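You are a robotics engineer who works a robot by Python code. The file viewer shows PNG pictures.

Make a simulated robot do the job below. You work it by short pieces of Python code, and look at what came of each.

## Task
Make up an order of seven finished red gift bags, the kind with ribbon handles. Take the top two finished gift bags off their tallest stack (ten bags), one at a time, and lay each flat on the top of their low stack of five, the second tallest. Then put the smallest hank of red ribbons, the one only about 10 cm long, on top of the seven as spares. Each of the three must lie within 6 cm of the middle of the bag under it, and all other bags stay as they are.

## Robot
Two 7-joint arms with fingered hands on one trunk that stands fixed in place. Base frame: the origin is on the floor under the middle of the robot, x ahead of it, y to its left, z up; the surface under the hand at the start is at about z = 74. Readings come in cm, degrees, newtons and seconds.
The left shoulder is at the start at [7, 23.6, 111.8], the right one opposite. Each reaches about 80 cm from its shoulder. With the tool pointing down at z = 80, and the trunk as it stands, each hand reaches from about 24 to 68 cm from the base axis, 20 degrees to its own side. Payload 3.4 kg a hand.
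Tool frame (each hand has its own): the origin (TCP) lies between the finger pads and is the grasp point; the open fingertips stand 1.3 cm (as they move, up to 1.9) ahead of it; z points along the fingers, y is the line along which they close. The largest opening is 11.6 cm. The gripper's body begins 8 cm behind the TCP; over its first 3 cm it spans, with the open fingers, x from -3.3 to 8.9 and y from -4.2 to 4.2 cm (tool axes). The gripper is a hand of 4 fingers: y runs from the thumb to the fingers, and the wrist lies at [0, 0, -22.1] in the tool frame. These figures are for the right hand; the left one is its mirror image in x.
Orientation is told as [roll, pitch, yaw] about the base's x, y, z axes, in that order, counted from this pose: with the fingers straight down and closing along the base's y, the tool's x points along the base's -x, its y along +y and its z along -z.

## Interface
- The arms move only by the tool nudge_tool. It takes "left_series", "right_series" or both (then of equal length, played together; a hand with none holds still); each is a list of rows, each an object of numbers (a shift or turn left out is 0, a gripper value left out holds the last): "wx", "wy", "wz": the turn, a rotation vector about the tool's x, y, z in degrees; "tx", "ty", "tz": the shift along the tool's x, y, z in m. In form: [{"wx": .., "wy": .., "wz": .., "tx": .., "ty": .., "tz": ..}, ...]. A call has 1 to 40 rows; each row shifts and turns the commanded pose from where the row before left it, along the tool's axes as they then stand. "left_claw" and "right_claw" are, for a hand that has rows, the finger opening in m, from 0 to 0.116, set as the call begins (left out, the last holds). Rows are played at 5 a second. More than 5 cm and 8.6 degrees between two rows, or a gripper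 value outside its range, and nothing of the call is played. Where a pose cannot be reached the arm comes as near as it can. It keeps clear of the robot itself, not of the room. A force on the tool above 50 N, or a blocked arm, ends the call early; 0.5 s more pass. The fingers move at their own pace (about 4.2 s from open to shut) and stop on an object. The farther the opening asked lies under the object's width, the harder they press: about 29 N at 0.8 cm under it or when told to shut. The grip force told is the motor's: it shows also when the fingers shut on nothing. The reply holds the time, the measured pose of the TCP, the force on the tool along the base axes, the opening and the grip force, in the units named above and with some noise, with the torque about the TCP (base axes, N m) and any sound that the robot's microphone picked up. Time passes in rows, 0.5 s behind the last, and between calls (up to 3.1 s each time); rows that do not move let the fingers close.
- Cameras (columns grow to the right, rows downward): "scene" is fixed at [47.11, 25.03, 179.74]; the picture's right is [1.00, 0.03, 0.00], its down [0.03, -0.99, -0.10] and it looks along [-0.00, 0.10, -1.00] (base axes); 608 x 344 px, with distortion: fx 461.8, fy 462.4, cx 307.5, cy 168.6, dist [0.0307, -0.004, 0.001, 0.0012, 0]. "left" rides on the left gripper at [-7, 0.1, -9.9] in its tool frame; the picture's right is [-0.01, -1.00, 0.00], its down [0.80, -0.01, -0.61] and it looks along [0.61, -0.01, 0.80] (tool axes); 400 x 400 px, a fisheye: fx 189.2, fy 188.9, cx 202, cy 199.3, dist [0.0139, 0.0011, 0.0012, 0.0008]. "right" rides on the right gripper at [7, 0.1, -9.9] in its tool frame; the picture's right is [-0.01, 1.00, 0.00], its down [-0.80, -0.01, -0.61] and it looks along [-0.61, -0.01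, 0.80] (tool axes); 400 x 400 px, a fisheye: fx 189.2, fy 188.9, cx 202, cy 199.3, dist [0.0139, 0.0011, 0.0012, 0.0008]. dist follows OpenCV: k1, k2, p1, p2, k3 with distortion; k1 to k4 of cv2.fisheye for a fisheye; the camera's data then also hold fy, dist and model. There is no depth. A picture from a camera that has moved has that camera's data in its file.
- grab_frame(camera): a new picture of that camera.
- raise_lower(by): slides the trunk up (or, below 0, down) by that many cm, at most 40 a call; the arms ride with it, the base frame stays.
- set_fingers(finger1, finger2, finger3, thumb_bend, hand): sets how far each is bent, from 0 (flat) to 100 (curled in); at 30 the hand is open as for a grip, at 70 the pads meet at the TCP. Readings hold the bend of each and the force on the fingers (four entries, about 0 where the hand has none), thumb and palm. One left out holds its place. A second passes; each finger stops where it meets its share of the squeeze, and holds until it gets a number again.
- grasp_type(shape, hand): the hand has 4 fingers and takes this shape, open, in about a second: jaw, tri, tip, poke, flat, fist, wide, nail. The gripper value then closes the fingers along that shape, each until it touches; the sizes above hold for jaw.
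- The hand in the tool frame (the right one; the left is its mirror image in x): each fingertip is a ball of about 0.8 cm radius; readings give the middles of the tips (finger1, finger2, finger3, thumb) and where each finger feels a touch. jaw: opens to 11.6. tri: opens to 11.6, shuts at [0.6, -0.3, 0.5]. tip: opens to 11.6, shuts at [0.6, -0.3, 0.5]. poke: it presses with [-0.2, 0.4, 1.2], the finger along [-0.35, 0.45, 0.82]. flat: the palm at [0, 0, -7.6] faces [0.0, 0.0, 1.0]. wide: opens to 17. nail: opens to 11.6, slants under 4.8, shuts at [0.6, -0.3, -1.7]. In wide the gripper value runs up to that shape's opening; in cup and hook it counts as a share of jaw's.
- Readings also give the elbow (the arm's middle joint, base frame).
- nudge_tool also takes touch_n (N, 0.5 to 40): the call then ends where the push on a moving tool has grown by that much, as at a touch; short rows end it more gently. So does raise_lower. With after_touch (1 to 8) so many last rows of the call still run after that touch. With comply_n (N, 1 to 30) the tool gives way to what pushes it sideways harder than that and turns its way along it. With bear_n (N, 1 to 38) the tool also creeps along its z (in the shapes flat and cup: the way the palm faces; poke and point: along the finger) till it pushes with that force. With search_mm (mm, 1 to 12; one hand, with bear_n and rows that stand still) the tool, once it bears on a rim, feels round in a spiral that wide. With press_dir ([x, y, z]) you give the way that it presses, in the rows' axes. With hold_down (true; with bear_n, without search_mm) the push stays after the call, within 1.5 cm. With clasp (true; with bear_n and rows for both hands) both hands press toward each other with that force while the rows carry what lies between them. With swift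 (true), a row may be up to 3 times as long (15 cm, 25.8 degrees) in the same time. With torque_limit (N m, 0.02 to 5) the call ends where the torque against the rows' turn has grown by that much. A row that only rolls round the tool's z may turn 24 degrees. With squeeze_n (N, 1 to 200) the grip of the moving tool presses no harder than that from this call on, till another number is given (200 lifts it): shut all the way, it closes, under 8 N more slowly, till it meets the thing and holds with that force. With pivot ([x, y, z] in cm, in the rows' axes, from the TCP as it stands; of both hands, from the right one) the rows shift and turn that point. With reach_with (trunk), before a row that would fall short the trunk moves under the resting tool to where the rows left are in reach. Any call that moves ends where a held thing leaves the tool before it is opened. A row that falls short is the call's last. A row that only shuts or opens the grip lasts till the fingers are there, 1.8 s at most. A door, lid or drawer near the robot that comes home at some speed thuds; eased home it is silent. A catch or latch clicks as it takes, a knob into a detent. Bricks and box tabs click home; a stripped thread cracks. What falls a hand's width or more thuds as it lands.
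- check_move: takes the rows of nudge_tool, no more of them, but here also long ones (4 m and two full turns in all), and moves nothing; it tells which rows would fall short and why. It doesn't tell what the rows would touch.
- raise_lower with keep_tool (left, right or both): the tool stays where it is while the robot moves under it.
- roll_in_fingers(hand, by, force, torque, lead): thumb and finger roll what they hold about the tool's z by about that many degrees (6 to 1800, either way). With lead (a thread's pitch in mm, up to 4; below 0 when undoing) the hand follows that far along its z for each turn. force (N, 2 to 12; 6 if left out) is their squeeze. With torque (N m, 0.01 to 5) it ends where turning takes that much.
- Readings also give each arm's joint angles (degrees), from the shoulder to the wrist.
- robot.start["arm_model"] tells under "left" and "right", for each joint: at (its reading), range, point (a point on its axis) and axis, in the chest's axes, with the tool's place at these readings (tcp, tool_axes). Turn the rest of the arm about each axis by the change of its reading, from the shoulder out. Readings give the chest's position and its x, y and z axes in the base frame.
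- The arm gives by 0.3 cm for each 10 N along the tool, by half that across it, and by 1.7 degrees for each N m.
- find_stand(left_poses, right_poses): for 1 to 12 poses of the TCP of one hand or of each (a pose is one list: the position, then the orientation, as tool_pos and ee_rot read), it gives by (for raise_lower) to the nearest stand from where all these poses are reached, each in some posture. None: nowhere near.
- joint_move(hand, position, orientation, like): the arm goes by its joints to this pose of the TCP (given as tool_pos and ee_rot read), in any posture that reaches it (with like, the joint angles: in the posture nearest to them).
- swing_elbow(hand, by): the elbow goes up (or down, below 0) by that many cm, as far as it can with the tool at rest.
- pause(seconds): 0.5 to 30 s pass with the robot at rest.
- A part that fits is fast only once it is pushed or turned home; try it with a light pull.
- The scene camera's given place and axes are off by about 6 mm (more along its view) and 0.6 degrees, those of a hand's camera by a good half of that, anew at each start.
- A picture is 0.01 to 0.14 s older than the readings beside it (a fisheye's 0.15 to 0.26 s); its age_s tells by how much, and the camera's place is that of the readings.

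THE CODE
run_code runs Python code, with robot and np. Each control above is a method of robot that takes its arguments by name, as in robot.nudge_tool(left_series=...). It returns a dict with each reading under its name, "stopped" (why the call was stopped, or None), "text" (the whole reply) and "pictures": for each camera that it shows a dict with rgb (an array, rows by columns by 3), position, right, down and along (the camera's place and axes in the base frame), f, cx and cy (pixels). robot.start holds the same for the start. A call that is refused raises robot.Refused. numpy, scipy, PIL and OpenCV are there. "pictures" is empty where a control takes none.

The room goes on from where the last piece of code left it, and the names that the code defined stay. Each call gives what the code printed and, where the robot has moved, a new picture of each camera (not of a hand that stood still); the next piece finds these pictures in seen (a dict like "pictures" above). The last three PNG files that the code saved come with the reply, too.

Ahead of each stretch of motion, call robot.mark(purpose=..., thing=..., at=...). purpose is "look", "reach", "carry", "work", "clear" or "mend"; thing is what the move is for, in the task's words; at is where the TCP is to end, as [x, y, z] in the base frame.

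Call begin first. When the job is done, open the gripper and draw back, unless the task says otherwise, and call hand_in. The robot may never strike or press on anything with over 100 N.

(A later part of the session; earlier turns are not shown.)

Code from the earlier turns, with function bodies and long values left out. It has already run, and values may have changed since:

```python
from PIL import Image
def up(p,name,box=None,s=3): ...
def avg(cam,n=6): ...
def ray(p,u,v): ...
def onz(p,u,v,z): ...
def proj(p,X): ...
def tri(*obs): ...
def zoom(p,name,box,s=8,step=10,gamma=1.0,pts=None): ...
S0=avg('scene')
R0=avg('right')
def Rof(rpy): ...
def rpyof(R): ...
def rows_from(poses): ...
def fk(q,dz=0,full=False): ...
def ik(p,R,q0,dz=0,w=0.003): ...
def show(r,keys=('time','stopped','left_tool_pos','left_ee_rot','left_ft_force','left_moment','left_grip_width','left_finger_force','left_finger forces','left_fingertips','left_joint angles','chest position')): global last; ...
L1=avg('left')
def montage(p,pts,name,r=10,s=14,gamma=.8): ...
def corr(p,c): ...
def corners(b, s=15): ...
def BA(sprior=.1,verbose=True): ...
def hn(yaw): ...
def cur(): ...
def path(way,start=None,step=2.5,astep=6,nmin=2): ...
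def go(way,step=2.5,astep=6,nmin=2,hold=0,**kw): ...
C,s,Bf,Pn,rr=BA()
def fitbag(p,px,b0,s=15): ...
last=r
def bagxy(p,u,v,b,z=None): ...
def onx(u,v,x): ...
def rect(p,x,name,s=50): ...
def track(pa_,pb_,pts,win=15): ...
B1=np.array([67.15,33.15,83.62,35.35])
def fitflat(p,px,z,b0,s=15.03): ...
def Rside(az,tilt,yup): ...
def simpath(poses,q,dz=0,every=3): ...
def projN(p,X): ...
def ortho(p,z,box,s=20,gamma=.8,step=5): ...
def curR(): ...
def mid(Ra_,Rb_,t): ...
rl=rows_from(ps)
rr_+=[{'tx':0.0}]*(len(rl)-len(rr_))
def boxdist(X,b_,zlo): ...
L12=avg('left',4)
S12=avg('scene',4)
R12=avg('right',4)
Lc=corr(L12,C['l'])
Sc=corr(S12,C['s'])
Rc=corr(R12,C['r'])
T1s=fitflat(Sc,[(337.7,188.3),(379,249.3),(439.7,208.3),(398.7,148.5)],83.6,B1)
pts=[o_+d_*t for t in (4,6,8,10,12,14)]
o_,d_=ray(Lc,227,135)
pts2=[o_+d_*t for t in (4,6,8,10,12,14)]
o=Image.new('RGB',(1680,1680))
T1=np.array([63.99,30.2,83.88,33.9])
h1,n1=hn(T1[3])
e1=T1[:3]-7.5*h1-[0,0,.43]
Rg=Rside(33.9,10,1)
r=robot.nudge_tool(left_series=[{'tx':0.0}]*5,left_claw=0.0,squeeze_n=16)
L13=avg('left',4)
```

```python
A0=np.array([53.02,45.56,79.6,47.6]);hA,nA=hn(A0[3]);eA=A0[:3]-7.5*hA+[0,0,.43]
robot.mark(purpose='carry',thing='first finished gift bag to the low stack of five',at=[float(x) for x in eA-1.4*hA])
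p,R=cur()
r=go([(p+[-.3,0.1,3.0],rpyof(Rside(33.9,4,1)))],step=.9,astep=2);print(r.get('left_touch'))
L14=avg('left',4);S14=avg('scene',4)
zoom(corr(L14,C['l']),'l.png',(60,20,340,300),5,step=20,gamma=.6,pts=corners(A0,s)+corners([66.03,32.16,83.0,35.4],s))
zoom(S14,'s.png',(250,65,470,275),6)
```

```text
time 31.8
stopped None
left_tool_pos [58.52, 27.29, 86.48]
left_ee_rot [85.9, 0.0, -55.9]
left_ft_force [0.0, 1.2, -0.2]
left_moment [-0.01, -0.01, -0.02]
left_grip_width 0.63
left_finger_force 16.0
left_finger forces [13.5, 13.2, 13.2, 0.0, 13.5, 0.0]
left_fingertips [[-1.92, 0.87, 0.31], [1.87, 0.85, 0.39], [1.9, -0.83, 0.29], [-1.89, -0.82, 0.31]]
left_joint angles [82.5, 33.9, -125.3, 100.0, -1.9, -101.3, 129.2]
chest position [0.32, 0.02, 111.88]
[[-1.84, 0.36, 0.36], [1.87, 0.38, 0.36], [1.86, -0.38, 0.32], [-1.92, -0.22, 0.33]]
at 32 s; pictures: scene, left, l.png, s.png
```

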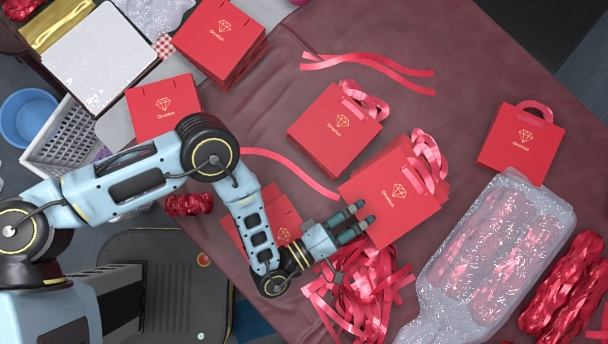

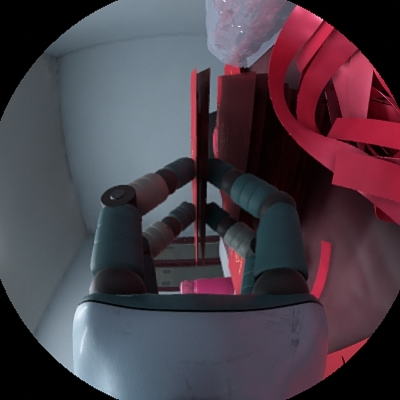

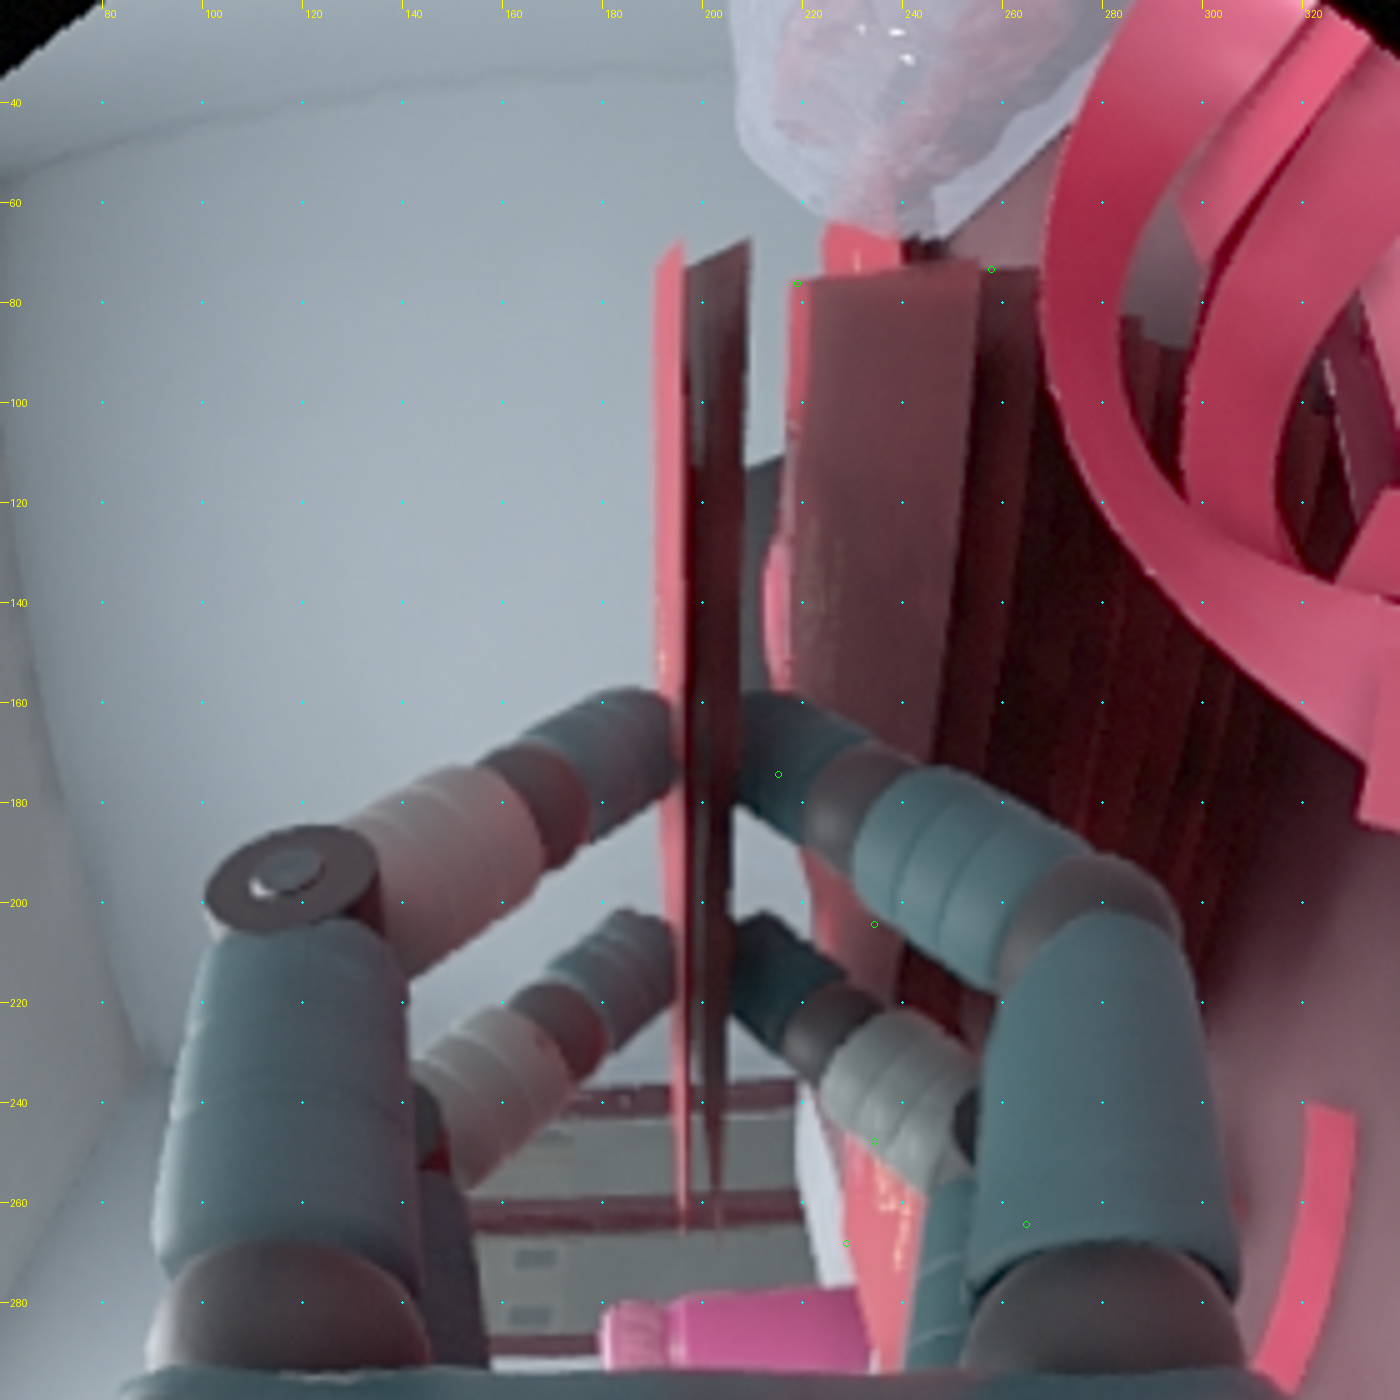

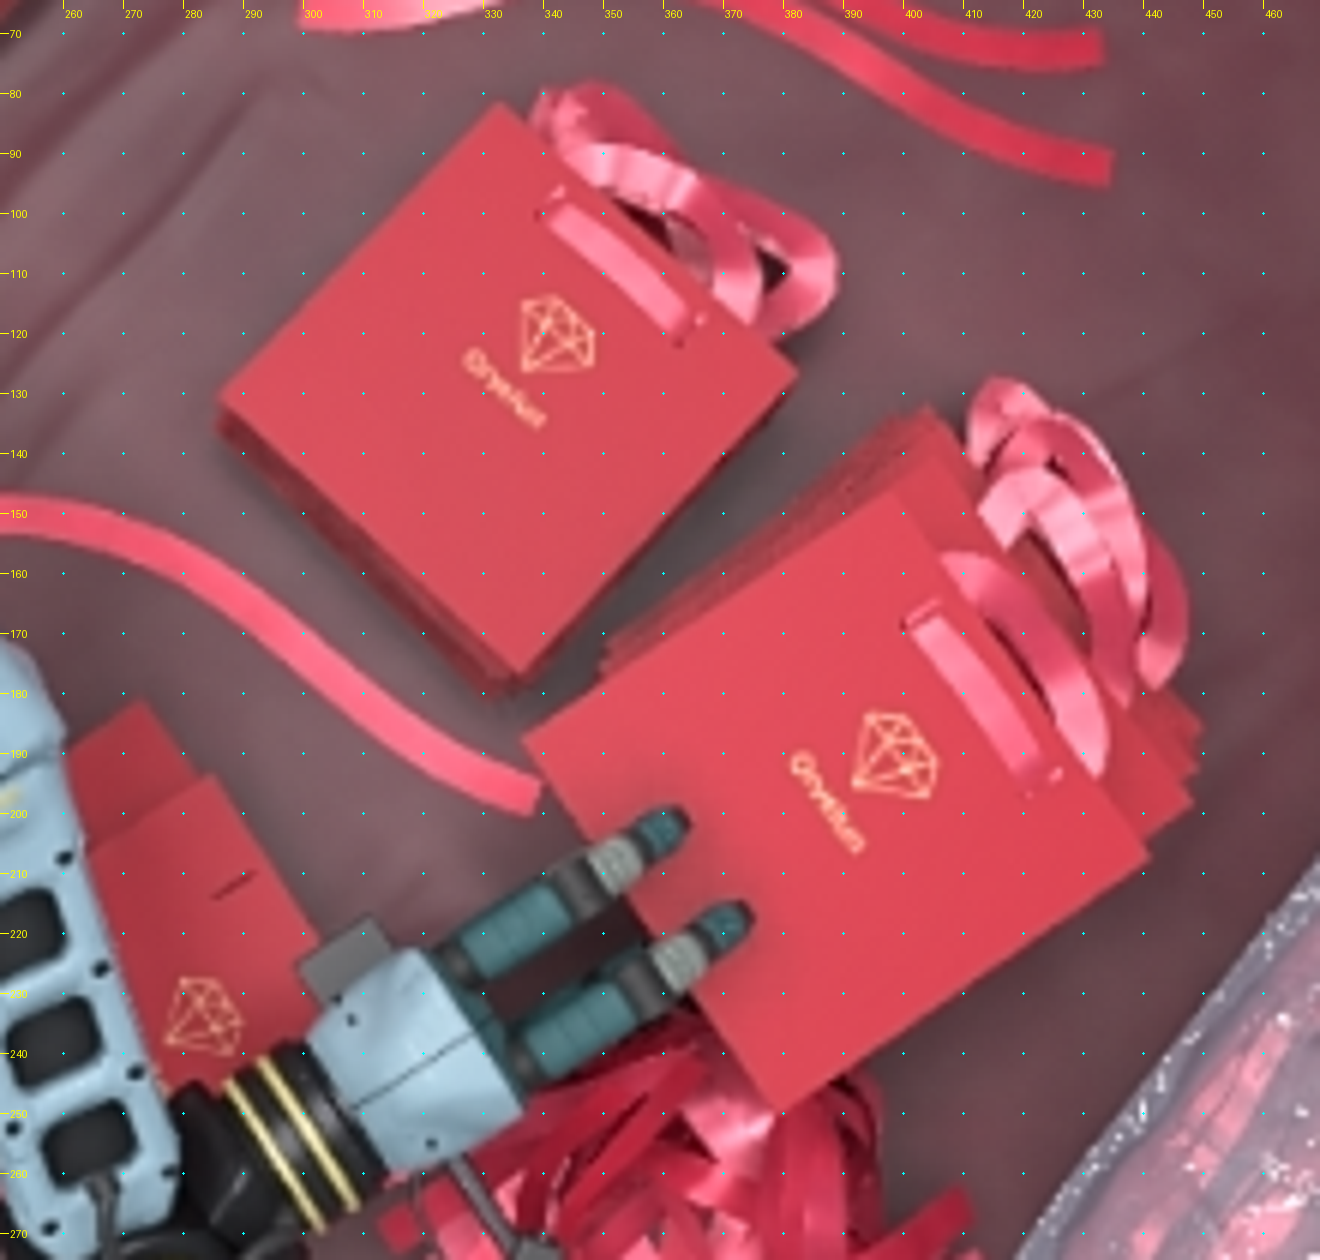

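```python
p,R=cur();pl=eA-1.6*hA+.35*nA
way=[((p+pl)/2*[1,1,0]+[-.8,0,86.8],rpyof(Rside(41,4,1))),(pl*[1,1,0]-.8*nA+[0,0,85.6],rpyof(Rside(47.3,7,1))),(pl+[0,0,2.8],rpyof(Rside(47.6,11,1))),(pl+[0,0,.1],rpyof(Rside(47.6,13,1)))]
ps=path(way,step=1.7,astep=4)
print(len(ps),robot.check_move(left_series=rows_from(ps))['text'])
simpath(ps,np.array(last['left_joint angles']))
B2=np.array([66.03,32.16,83.0,35.4]);B3=np.array([66.3,34.2,82.2,37.4])
for p_,R_ in ps:
    Q=[p_+R_@np.array([-7.85,-.45+.05*z,z]) for z in np.linspace(-1.5,13.5,10)]
    print(p_.round(1),round(min(min(boxdist(X,B2,74),boxdist(X,B3,74)) for X in Q),2),round(Q[-1][2],1))
print(onx(117,198,-2.9),onx(283,207,-1.9), tri((corr(L14,C['l']),327,241.5),(Sc,339,197.5)))
```

```text
18 every row is in reach
left fingertips at the last pose, as now bent (base frame): [[48.4, 38.2, 80.9], [45.6, 40.7, 80.9], [45.3, 40.4, 79.2], [48.1, 37.8, 79.2]]
0 [58.5 27.3 86.5] [  82.   34. -125.   99.   -2. -101.  129.] 0.0 el [ 31.  37. 107.] wr [40. 15. 88.]
3 [56.4 28.9 86.7] [  83.   37. -126.  104.   -2. -104.  130.] 0.0 el [ 30.  38. 107.] wr [39. 16. 88.]
6 [53.3 31.7 86.8] [  83.   42. -128.  110.   -3. -108.  131.] 0.0 el [ 28.  40. 107.] wr [36. 18. 88.]
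9 [49.8 35.5 86.6] [  84.   49. -130.  116.   -4. -111.  133.] 0.0 el [ 26.  43. 108.] wr [34. 20. 89.]
12 [47.1 38.6 85.5] [  83.   54. -131.  118.   -3. -111.  135.] 0.0 el [ 24.  45. 108.] wr [32. 22. 88.]
15 [46.6 39.1 81.7] [  79.   54. -131.  115.   -1. -107.  138.] 0.0 el [ 24.  44. 107.] wr [32. 23. 86.]
17 [46.6 39.1 80.1] [  78.   52. -130.  113.   -1. -105.  139.] 0.0 el [ 25.  44. 106.] wr [32. 23. 85.]
[58.5 27.3 86.5] 2.75 85.7
[58.  27.7 86.5] 2.8 85.8
[57.3 28.2 86.6] 2.88 85.9
[56.4 28.9 86.7] 2.95 86.0
[55.5 29.7 86.7] 3.01 86.0
[54.4 30.6 86.8] 3.05 86.1
[53.3 31.7 86.8] 3.07 86.1
[52.2 32.8 86.8] 3.08 86.1
[51.  34.  86.8] 2.95 86.0
[49.8 35.5 86.6] 2.64 85.6
[48.6 36.9 86.3] 2.37 85.2
[47.7 38.  86. ] 2.44 84.7
[47.1 38.6 85.5] 2.46 83.9
[46.8 39.  84.1] 1.55 82.2
[46.6 39.1 82.7] 1.28 80.4
[46.6 39.1 81.7] 1.28 79.1
[46.6 39.1 80.8] 1.28 78.1
[46.6 39.1 80.1] 1.28 77.3
[-2.9   3.58 -4.25] [-1.9  -3.87 -3.53] (array([54.65, 30.73, 74.3 ]), [0.21, 0.21])
at 32 s; pictures: scene
```

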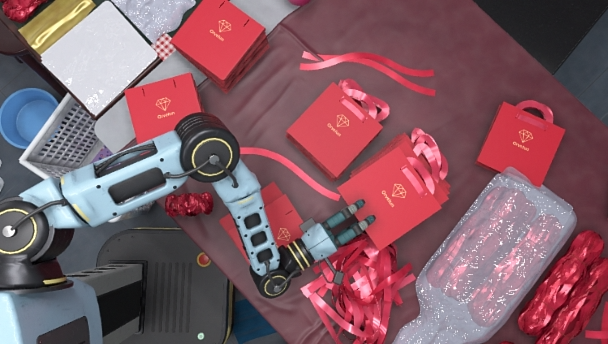

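```python
way=[((p+pl)/2*[1,1,0]+[-.8,0,86.7],rpyof(Rside(41,4,1))),(pl*[1,1,0]-.8*nA+[0,0,85.3],rpyof(Rside(47.3,6,1))),(pl+[0,0,2.6],rpyof(Rside(47.6,8,1))),(pl+[0,0,.1],rpyof(Rside(47.6,9,1)))]
r=go(way,step=1.6,astep=4,hold=1);print(r.get('left_touch'))
L15=avg('left',4);S15=avg('scene',4)
zoom(corr(L15,C['l']),'l.png',(60,20,340,300),5,step=20,gamma=.5,pts=corners(A0,s)+corners(B2,s))
zoom(S15,'s.png',(250,65,470,275),6)
```

```text
time 36.3
stopped None
left_tool_pos [46.65, 39.14, 80.03]
left_ee_rot [81.1, 0.1, -42.2]
left_ft_force [0.5, 0.0, 0.0]
left_moment [0.07, -0.06, 0.01]
left_grip_width 0.64
left_finger_force 15.4
left_finger forces [14.3, 13.8, 13.7, 0.0, 13.9, 0.0]
left_fingertips [[-1.92, 0.87, 0.31], [1.87, 0.85, 0.39], [1.9, -0.83, 0.29], [-1.89, -0.82, 0.31]]
left_joint angles [67.9, 54.2, -121.5, 111.1, -9.4, -108.2, 135.1]
chest position [0.25, -0.06, 111.76]
[[-1.89, 0.41, 0.41], [1.93, 0.37, 0.4], [1.89, -0.21, 0.17], [-1.91, -0.32, 0.33]]
at 36 s; pictures: scene, left, l.png, s.png
```

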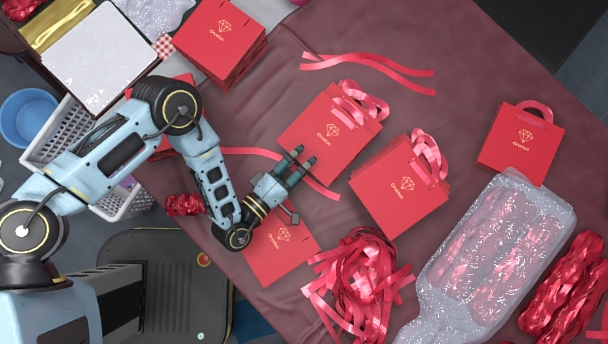

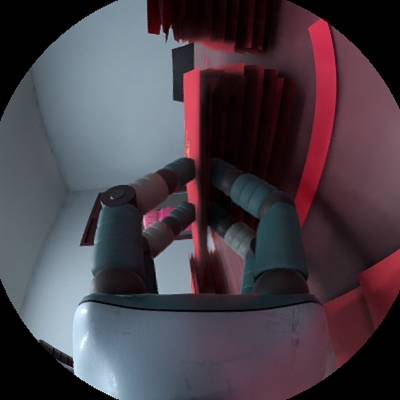

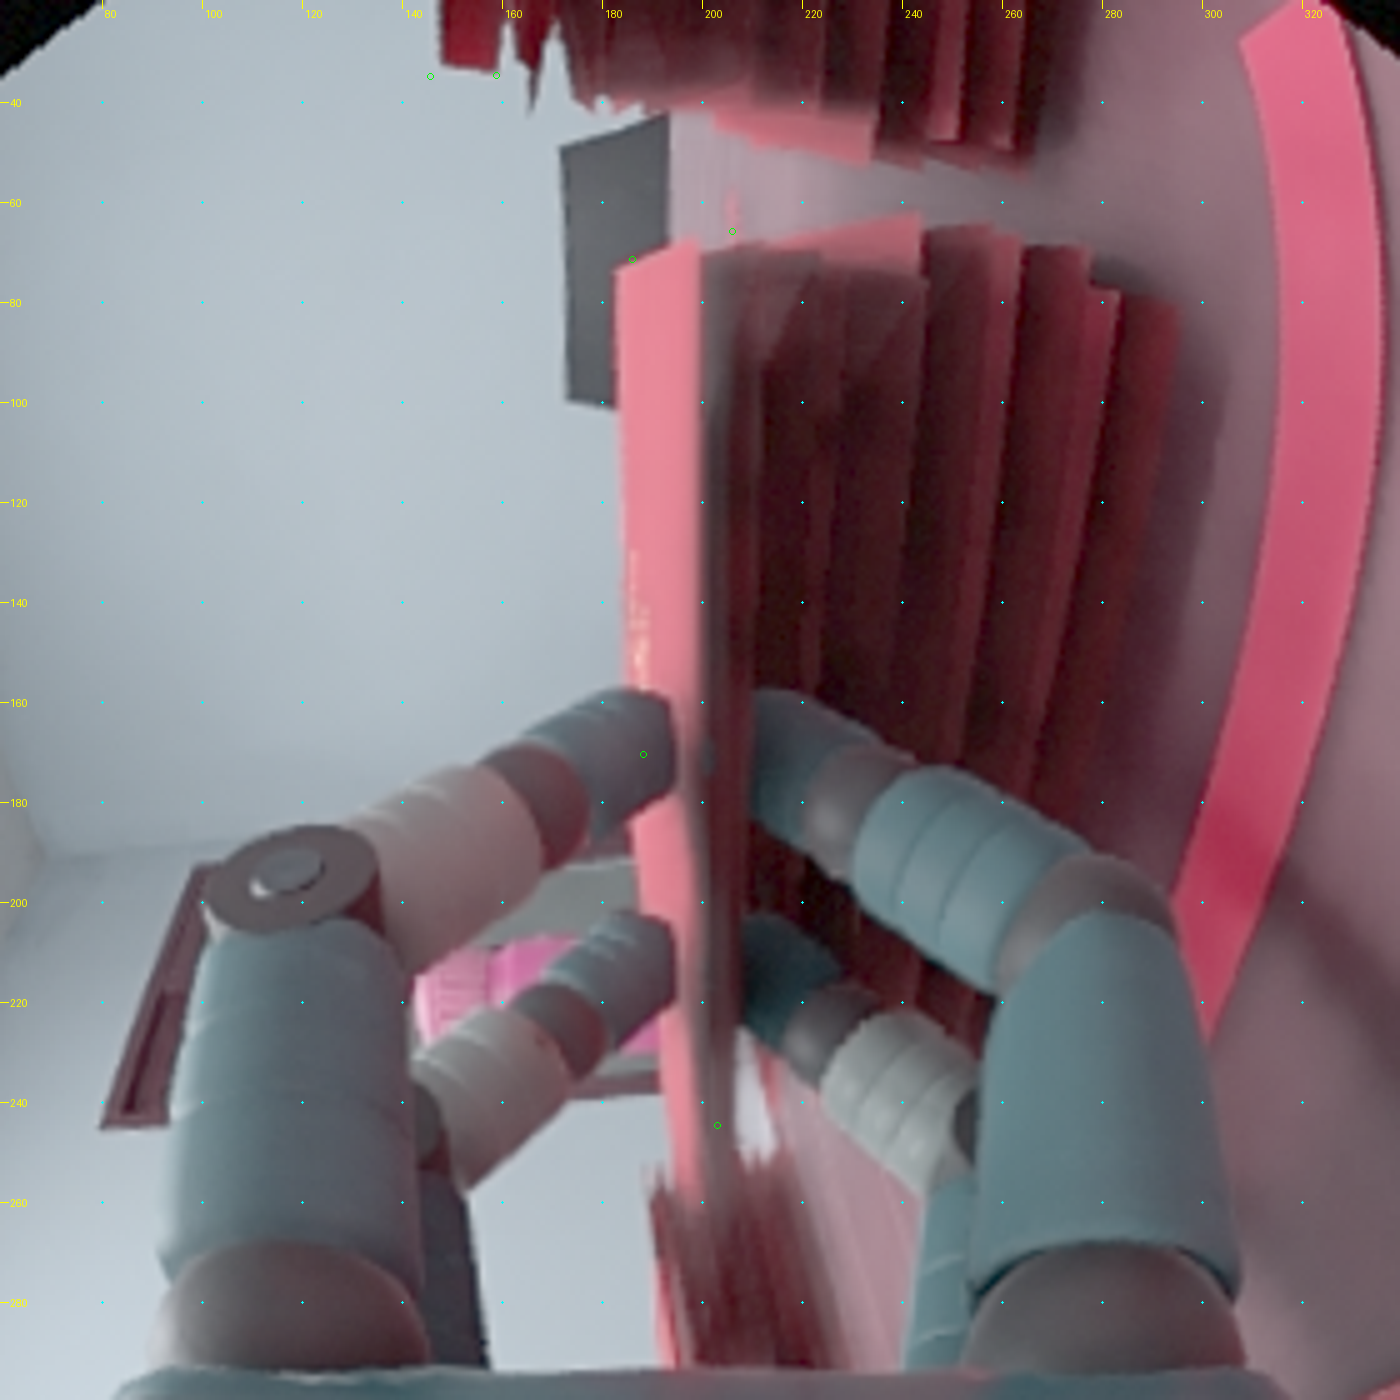

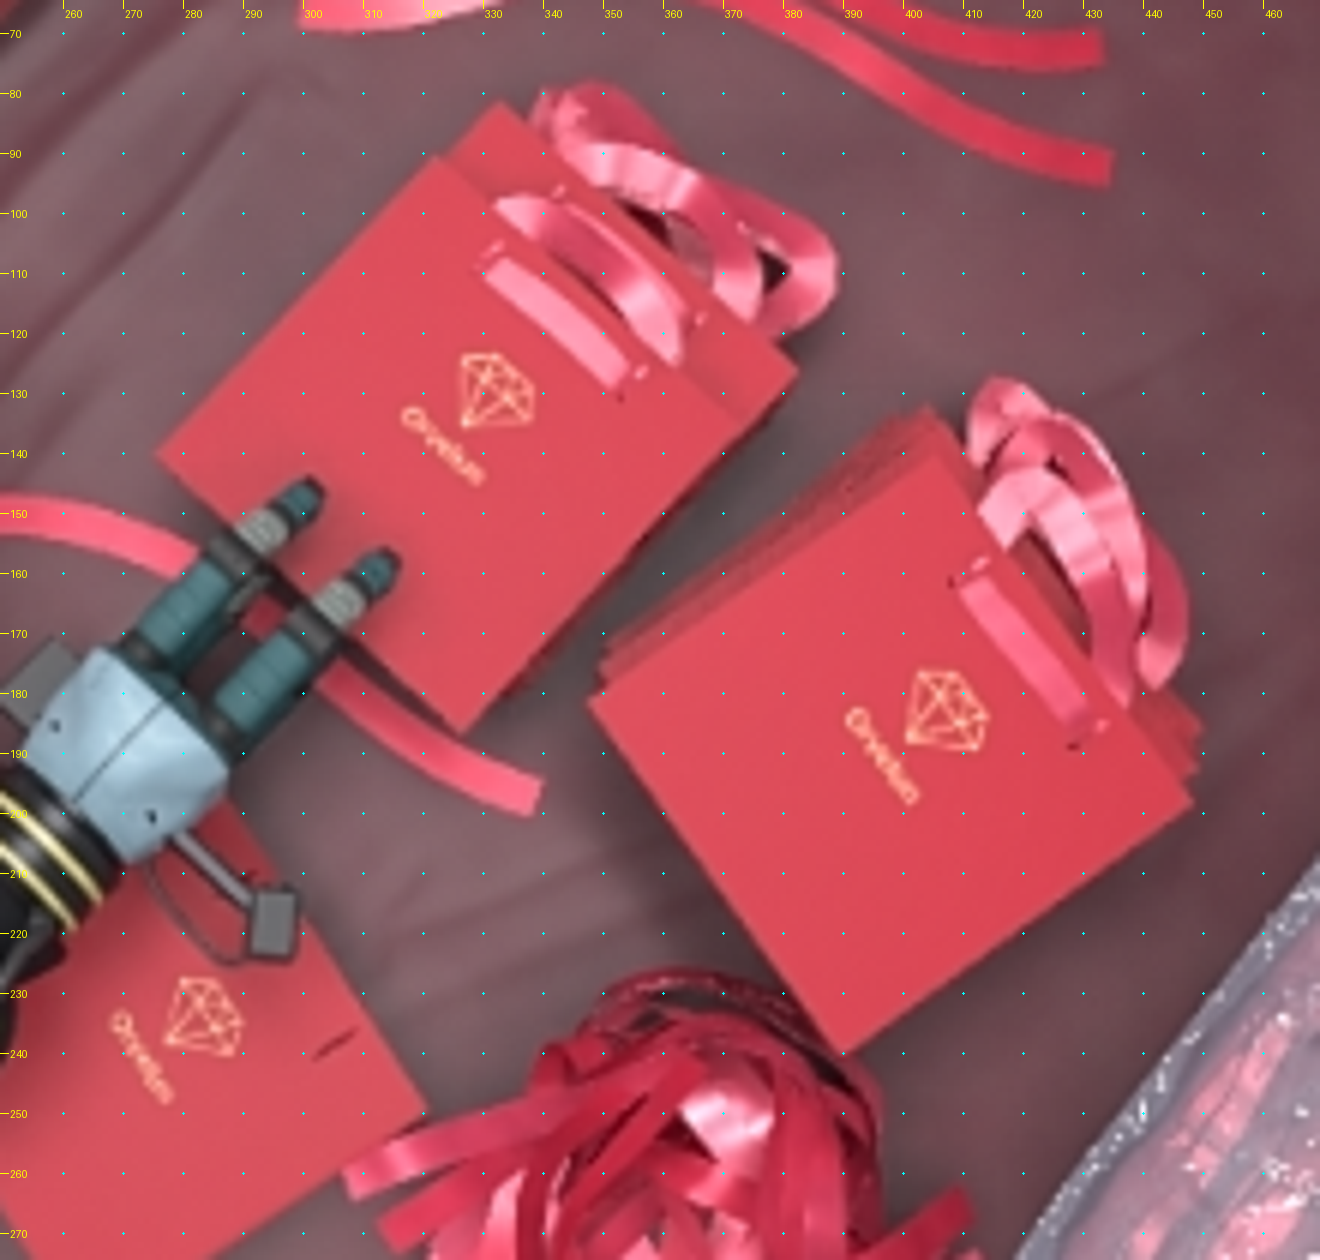

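```python
Sc=corr(S15,C['s']);Lc=corr(L15,C['l'])
print('B2 BL',tri((Sc,347.3,181.5),(Lc,147.5,32.5)))
print('B2 BR',tri((Sc,390,240.5),(corr(L14,C['l']),255.5,71.5)))
print('A BR',tri((corr(S0,C['s']),336,177.3),(Lc,210.5,68)))
B2,e_=fitflat(Sc,[(347.3,181.5),(390,240.5),(448.5,198.3),(405.5,139.5)],82.7,B1);print(B2,e_)
B2[2]=82.9;h2,n2=hn(B2[3]);e2=B2[:3]-7.5*h2
w=3.5;Rd=Rside(B2[3],22,1);ub=np.array([0,w/2+.83,.48])
pd=e2+1.9*h2+.3*n2+[0,0,.83]-Rd@ub
lb=pd+Rd@(ub*[1,-1,1]);print('pd',pd,'lower ball front',(lb-e2)@h2+.83)
p,R=cur()
way=[(p-3.4*hA+[0,0,.3],rpyof(R)),([50.4,29.4,81.6],rpyof(Rside(41,16,1))),(pd-3.6*h2+[0,0,.8],rpyof(Rd)),(pd-.5*h2+[0,0,.6],rpyof(Rd)),(pd,rpyof(Rd))]
ps=path(way,step=1.7,astep=4)
print(len(ps),robot.check_move(left_series=rows_from(ps))['text'])
A1=np.r_[A0[:2]-3.05*hA[:2],80.3,47.6]
for p_,R_ in ps:
    U=[p_+R_@(ub+[a,0,0]) for a in(-1.9,1.9)];Lo=[p_+R_@(ub*[1,-1,1]+[a,0,0]) for a in(-1.9,1.9)]
    print(p_.round(1),[round(min(boxdist(X,bb,zl) for X in U+Lo)-.83,2) for bb,zl in((A1,79.3),(B2,82),([66.44,33.75,82,37.4],74))])
```

```text
B2 BL (array([55.54, 33.71, 82.87]), [0.07, 0.07])
B2 BR (array([64.3 , 21.6 , 83.14]), [0.03, 0.03])
A BR (array([53.38, 34.88, 79.36]), [0.07, 0.07])
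[66.09 32.08 82.7  35.9 ] [ 0.  -0.5  0.2  0.1  0.1  0.  -0.3  0.4]
pd [60.23445439 28.21164321 81.51767682] lower ball front 0.7970299779738937
20 every row is in reach
left fingertips at the last pose, as now bent (base frame): [[61.9, 27.0, 82.3], [59.7, 30.0, 82.3], [59.1, 29.6, 80.7], [61.3, 26.5, 80.7]]
[46.6 39.1 80. ] [np.float64(1.06), np.float64(7.6), np.float64(7.2)]
[46.  38.7 80.1] [np.float64(1.01), np.float64(7.9), np.float64(7.61)]
[45.2 38.1 80.1] [np.float64(0.95), np.float64(8.31), np.float64(8.17)]
[44.6 37.3 80.2] [np.float64(1.23), np.float64(8.68), np.float64(8.68)]
[44.4 36.4 80.4] [np.float64(1.7), np.float64(8.63), np.float64(8.78)]
[44.7 35.3 80.5] [np.float64(2.11), np.float64(8.14), np.float64(8.46)]
[45.4 34.1 80.7] [np.float64(2.42), np.float64(7.36), np.float64(7.91)]
[46.5 32.8 81. ] [np.float64(2.58), np.float64(6.45), np.float64(7.27)]
[47.8 31.5 81.2] [np.float64(2.6), np.float64(5.64), np.float64(6.76)]
[49.2 30.3 81.4] [np.float64(2.51), np.float64(5.13), np.float64(6.4)]
[50.5 29.3 81.6] [np.float64(2.35), np.float64(4.67), np.float64(6.01)]
[51.9 28.4 81.8] [np.float64(2.43), np.float64(4.15), np.float64(5.55)]
[53.4 27.4 82. ] [np.float64(3.23), np.float64(3.54), np.float64(5.02)]
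[54.9 26.7 82.2] [np.float64(4.32), np.float64(2.86), np.float64(4.41)]
[56.3 26.2 82.3] [np.float64(5.36), np.float64(2.15), np.float64(3.7)]
[57.4 26.1 82.3] [np.float64(6.15), np.float64(1.45), np.float64(2.97)]
[58.5 26.7 82.3] [np.float64(6.47), np.float64(0.82), np.float64(2.16)]
[59.3 27.5 82.2] [np.float64(6.56), np.float64(0.69), np.float64(1.57)]
[59.9 28.  82.1] [np.float64(6.65), np.float64(0.55), np.float64(0.83)]
[60.2 28.2 81.5] [np.float64(6.74), np.float64(-0.0), np.float64(0.44)]
at 36 s; pictures: scene
```

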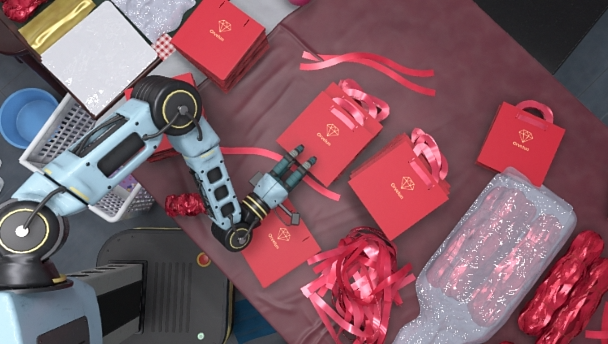

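```python
robot.mark(purpose='clear',thing='first finished gift bag, laid on the low stack',at=[float(x) for x in p-3.4*hA])
r=robot.nudge_tool(left_series=[{'ty':-0.0007}]*2,left_claw=0.035);show(r,('time','stopped','left_tool_pos','left_grip_width','left_finger forces','left_ft_force'))
robot.mark(purpose='reach',thing='second finished gift bag of the tallest stack',at=[float(x) for x in pd])
way[-1]=(pd+[0,0,.1],rpyof(Rd))
r=go(way,step=1.7,astep=4,hold=1);print(r.get('left_touch'))
L16=avg('left',4);S16=avg('scene',4)
zoom(corr(L16,C['l']),'l.png',(60,20,340,300),5,step=20,gamma=.5,pts=corners(B2,s))
zoom(S16,'s.png',(250,65,470,275),6)
```

```text
time 37.9
stopped None
left_tool_pos [46.58, 39.1, 80.01]
left_grip_width 3.5
left_finger forces [0.1, 0.0, 0.1, 0.0, 0.1, 0.1]
left_ft_force [-0.8, 0.5, 0.2]
time 42.1
stopped None
left_tool_pos [60.33, 28.07, 81.46]
left_ee_rot [68.5, 0.2, -53.7]
left_ft_force [0.1, 0.7, -0.5]
left_moment [0.02, 0.02, 0.01]
left_grip_width 3.5
left_finger_force 0.0
left_finger forces [0.3, 0.4, 0.1, 0.0, 0.0, 0.1]
left_fingertips [[-1.98, 2.62, 0.46], [1.92, 2.65, 0.41], [1.95, -2.43, 0.52], [-1.88, -2.59, 0.47]]
left_joint angles [73.8, 38.2, -109.3, 94.9, 6.2, -88.0, 118.6]
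chest position [0.3, -0.09, 111.79]
None
at 42 s; pictures: scene, left, l.png, s.png
```

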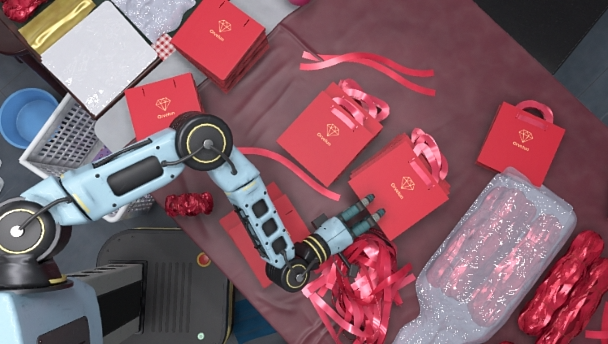

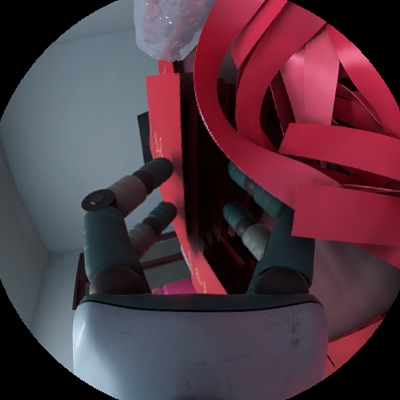

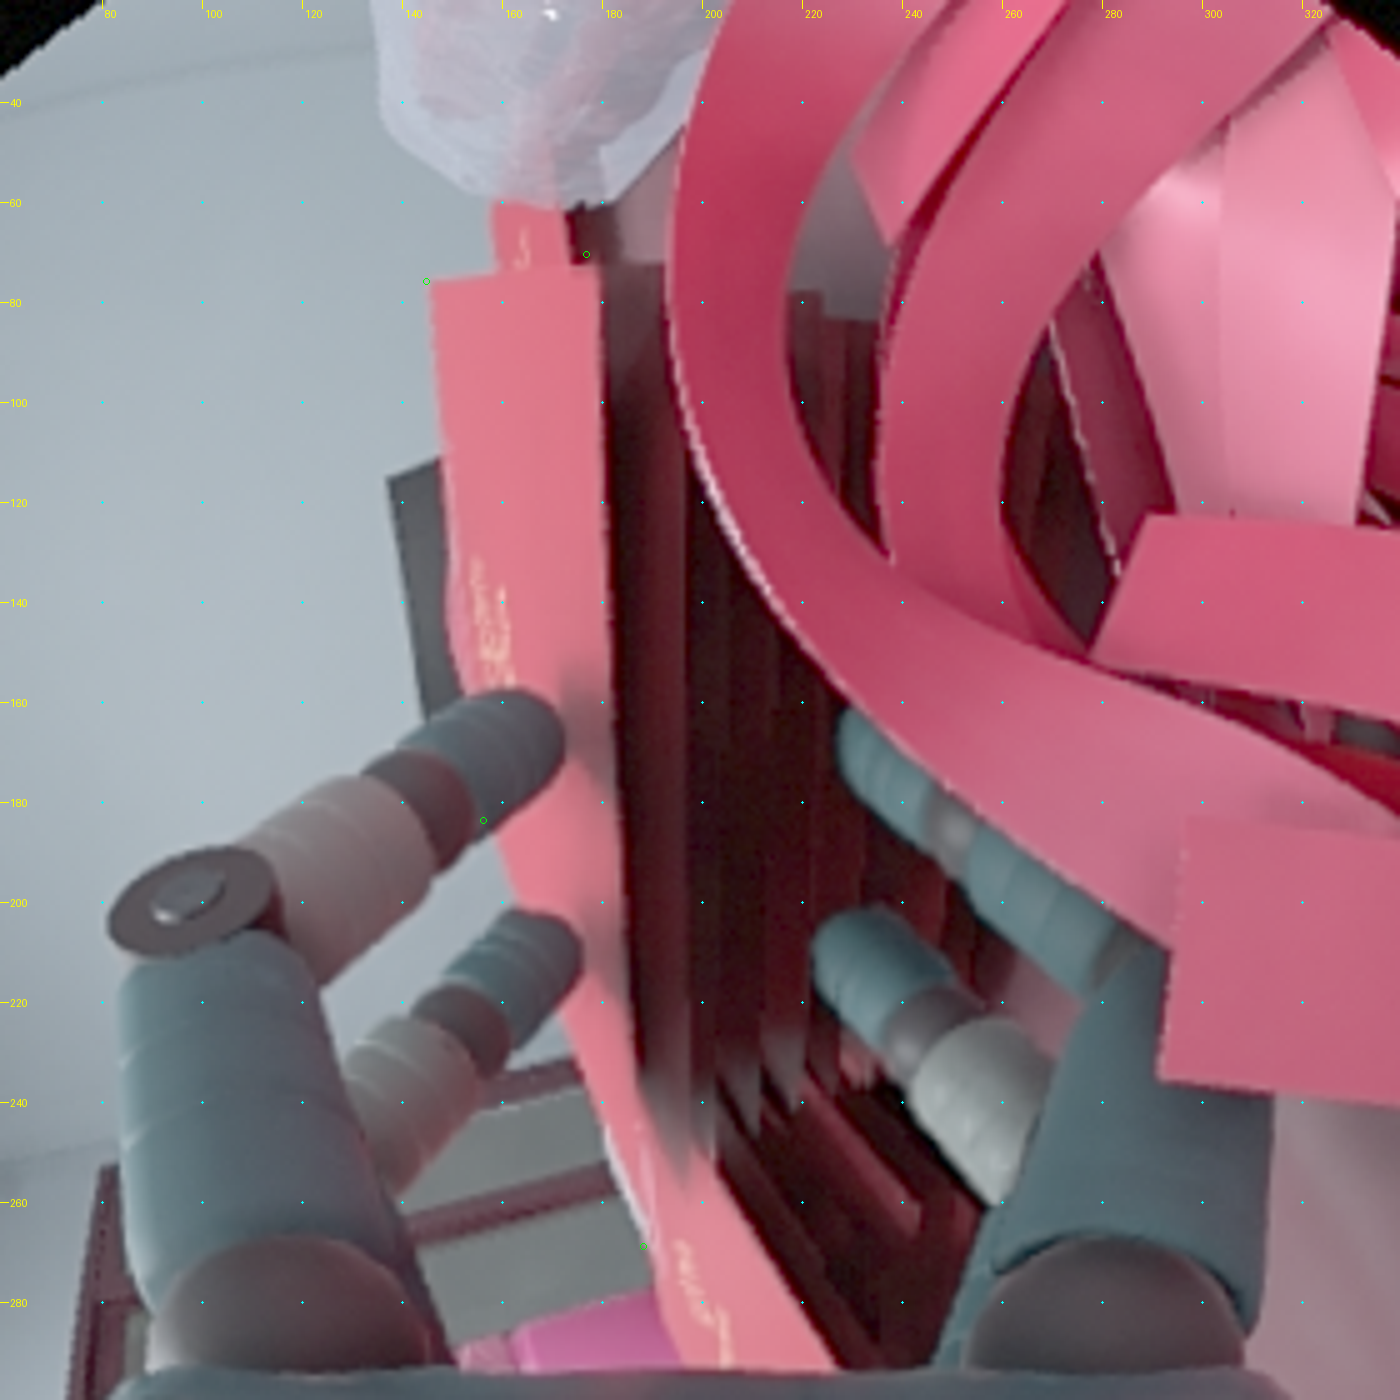

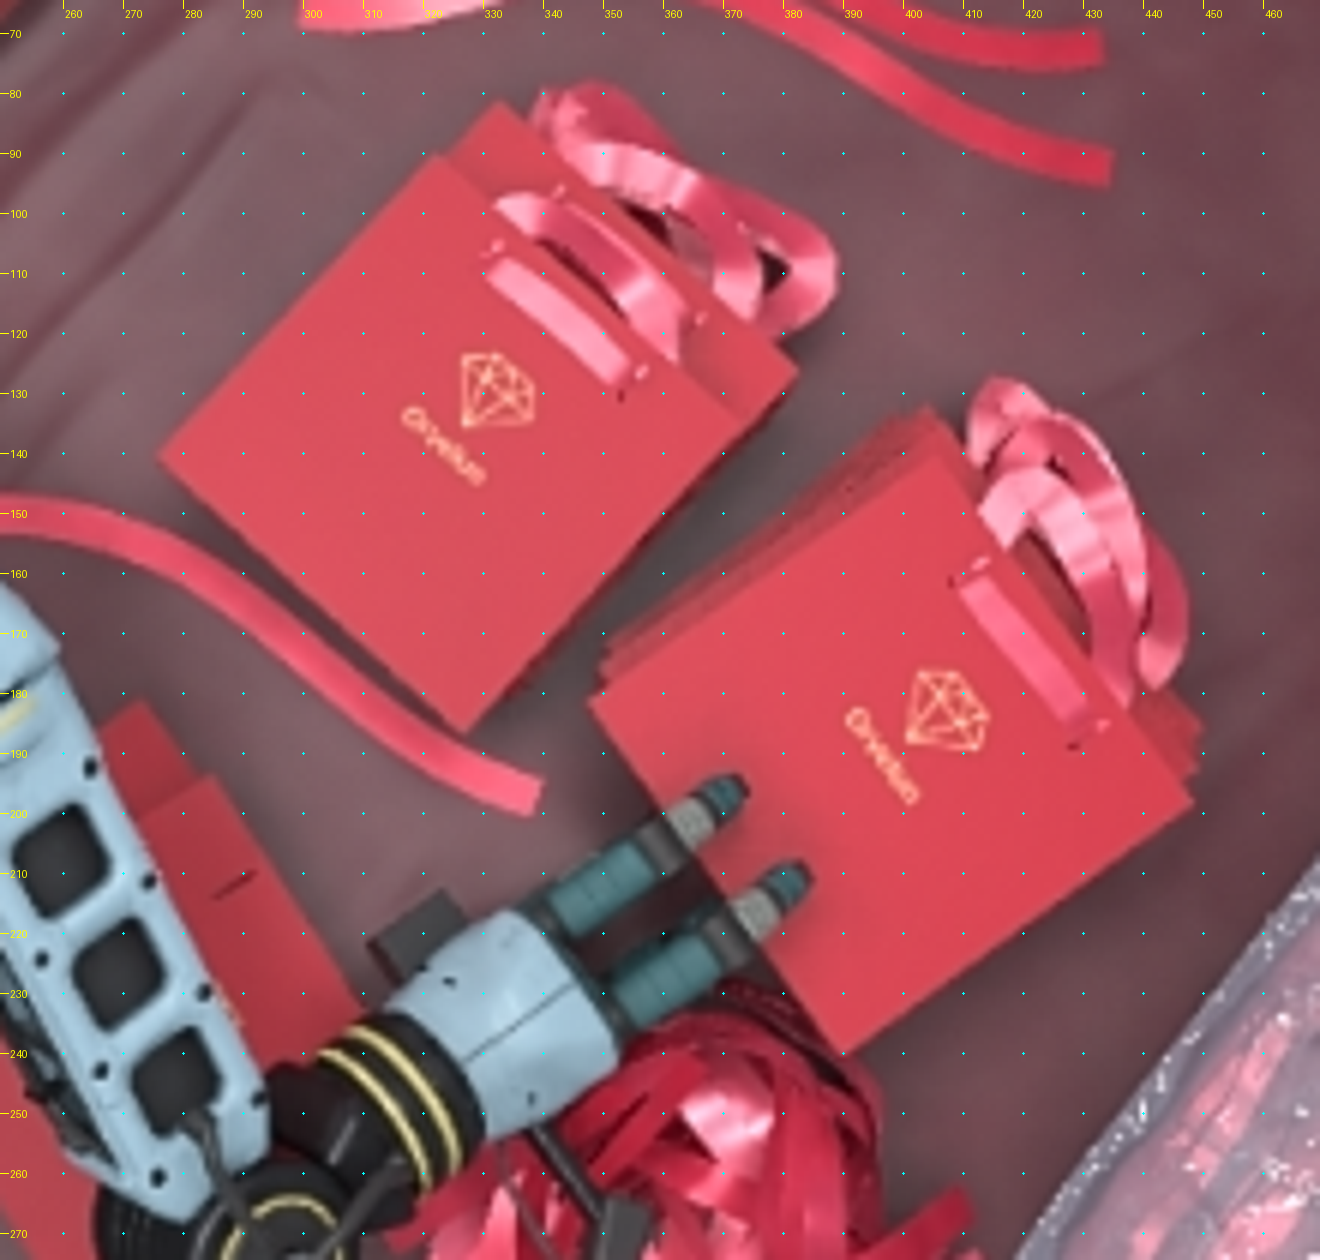

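```python
p,R=cur();pe=p-2.0*h2-[0,0,.1]
robot.mark(purpose='work',thing='second finished gift bag, slid out to overhang its stack',at=[float(x) for x in pe])
r=go([(p-.25*h2-[0,0,.04],rpyof(R)),(pe,rpyof(R))],step=.5,hold=1);print(r.get('left_touch'))
L17=avg('left',4);S17=avg('scene',4)
zoom(corr(L17,C['l']),'l.png',(60,20,340,300),5,step=20,gamma=.5,pts=corners(B2,s))
zoom(S17,'s.png',(310,115,470,275),8)
```

```text
time 43.9
stopped None
left_tool_pos [58.7, 27.03, 81.23]
left_ee_rot [68.3, 0.0, -54.0]
left_ft_force [0.6, 1.0, 0.6]
left_moment [0.03, 0.04, 0.01]
left_grip_width 3.44
left_finger_force 0.1
left_finger forces [0.3, 0.3, 0.0, 0.0, 0.1, 0.0]
left_fingertips [[-1.91, 2.59, 0.45], [1.88, 2.57, 0.49], [1.95, -2.43, 0.52], [-1.88, -2.59, 0.47]]
left_joint angles [72.8, 38.1, -109.2, 98.1, 5.4, -91.5, 119.4]
chest position [0.29, -0.09, 111.79]
[[-1.94, 1.91, 0.86], [1.89, 1.88, 0.76], None, None]
at 44 s; pictures: scene, left, l.png, s.png
```

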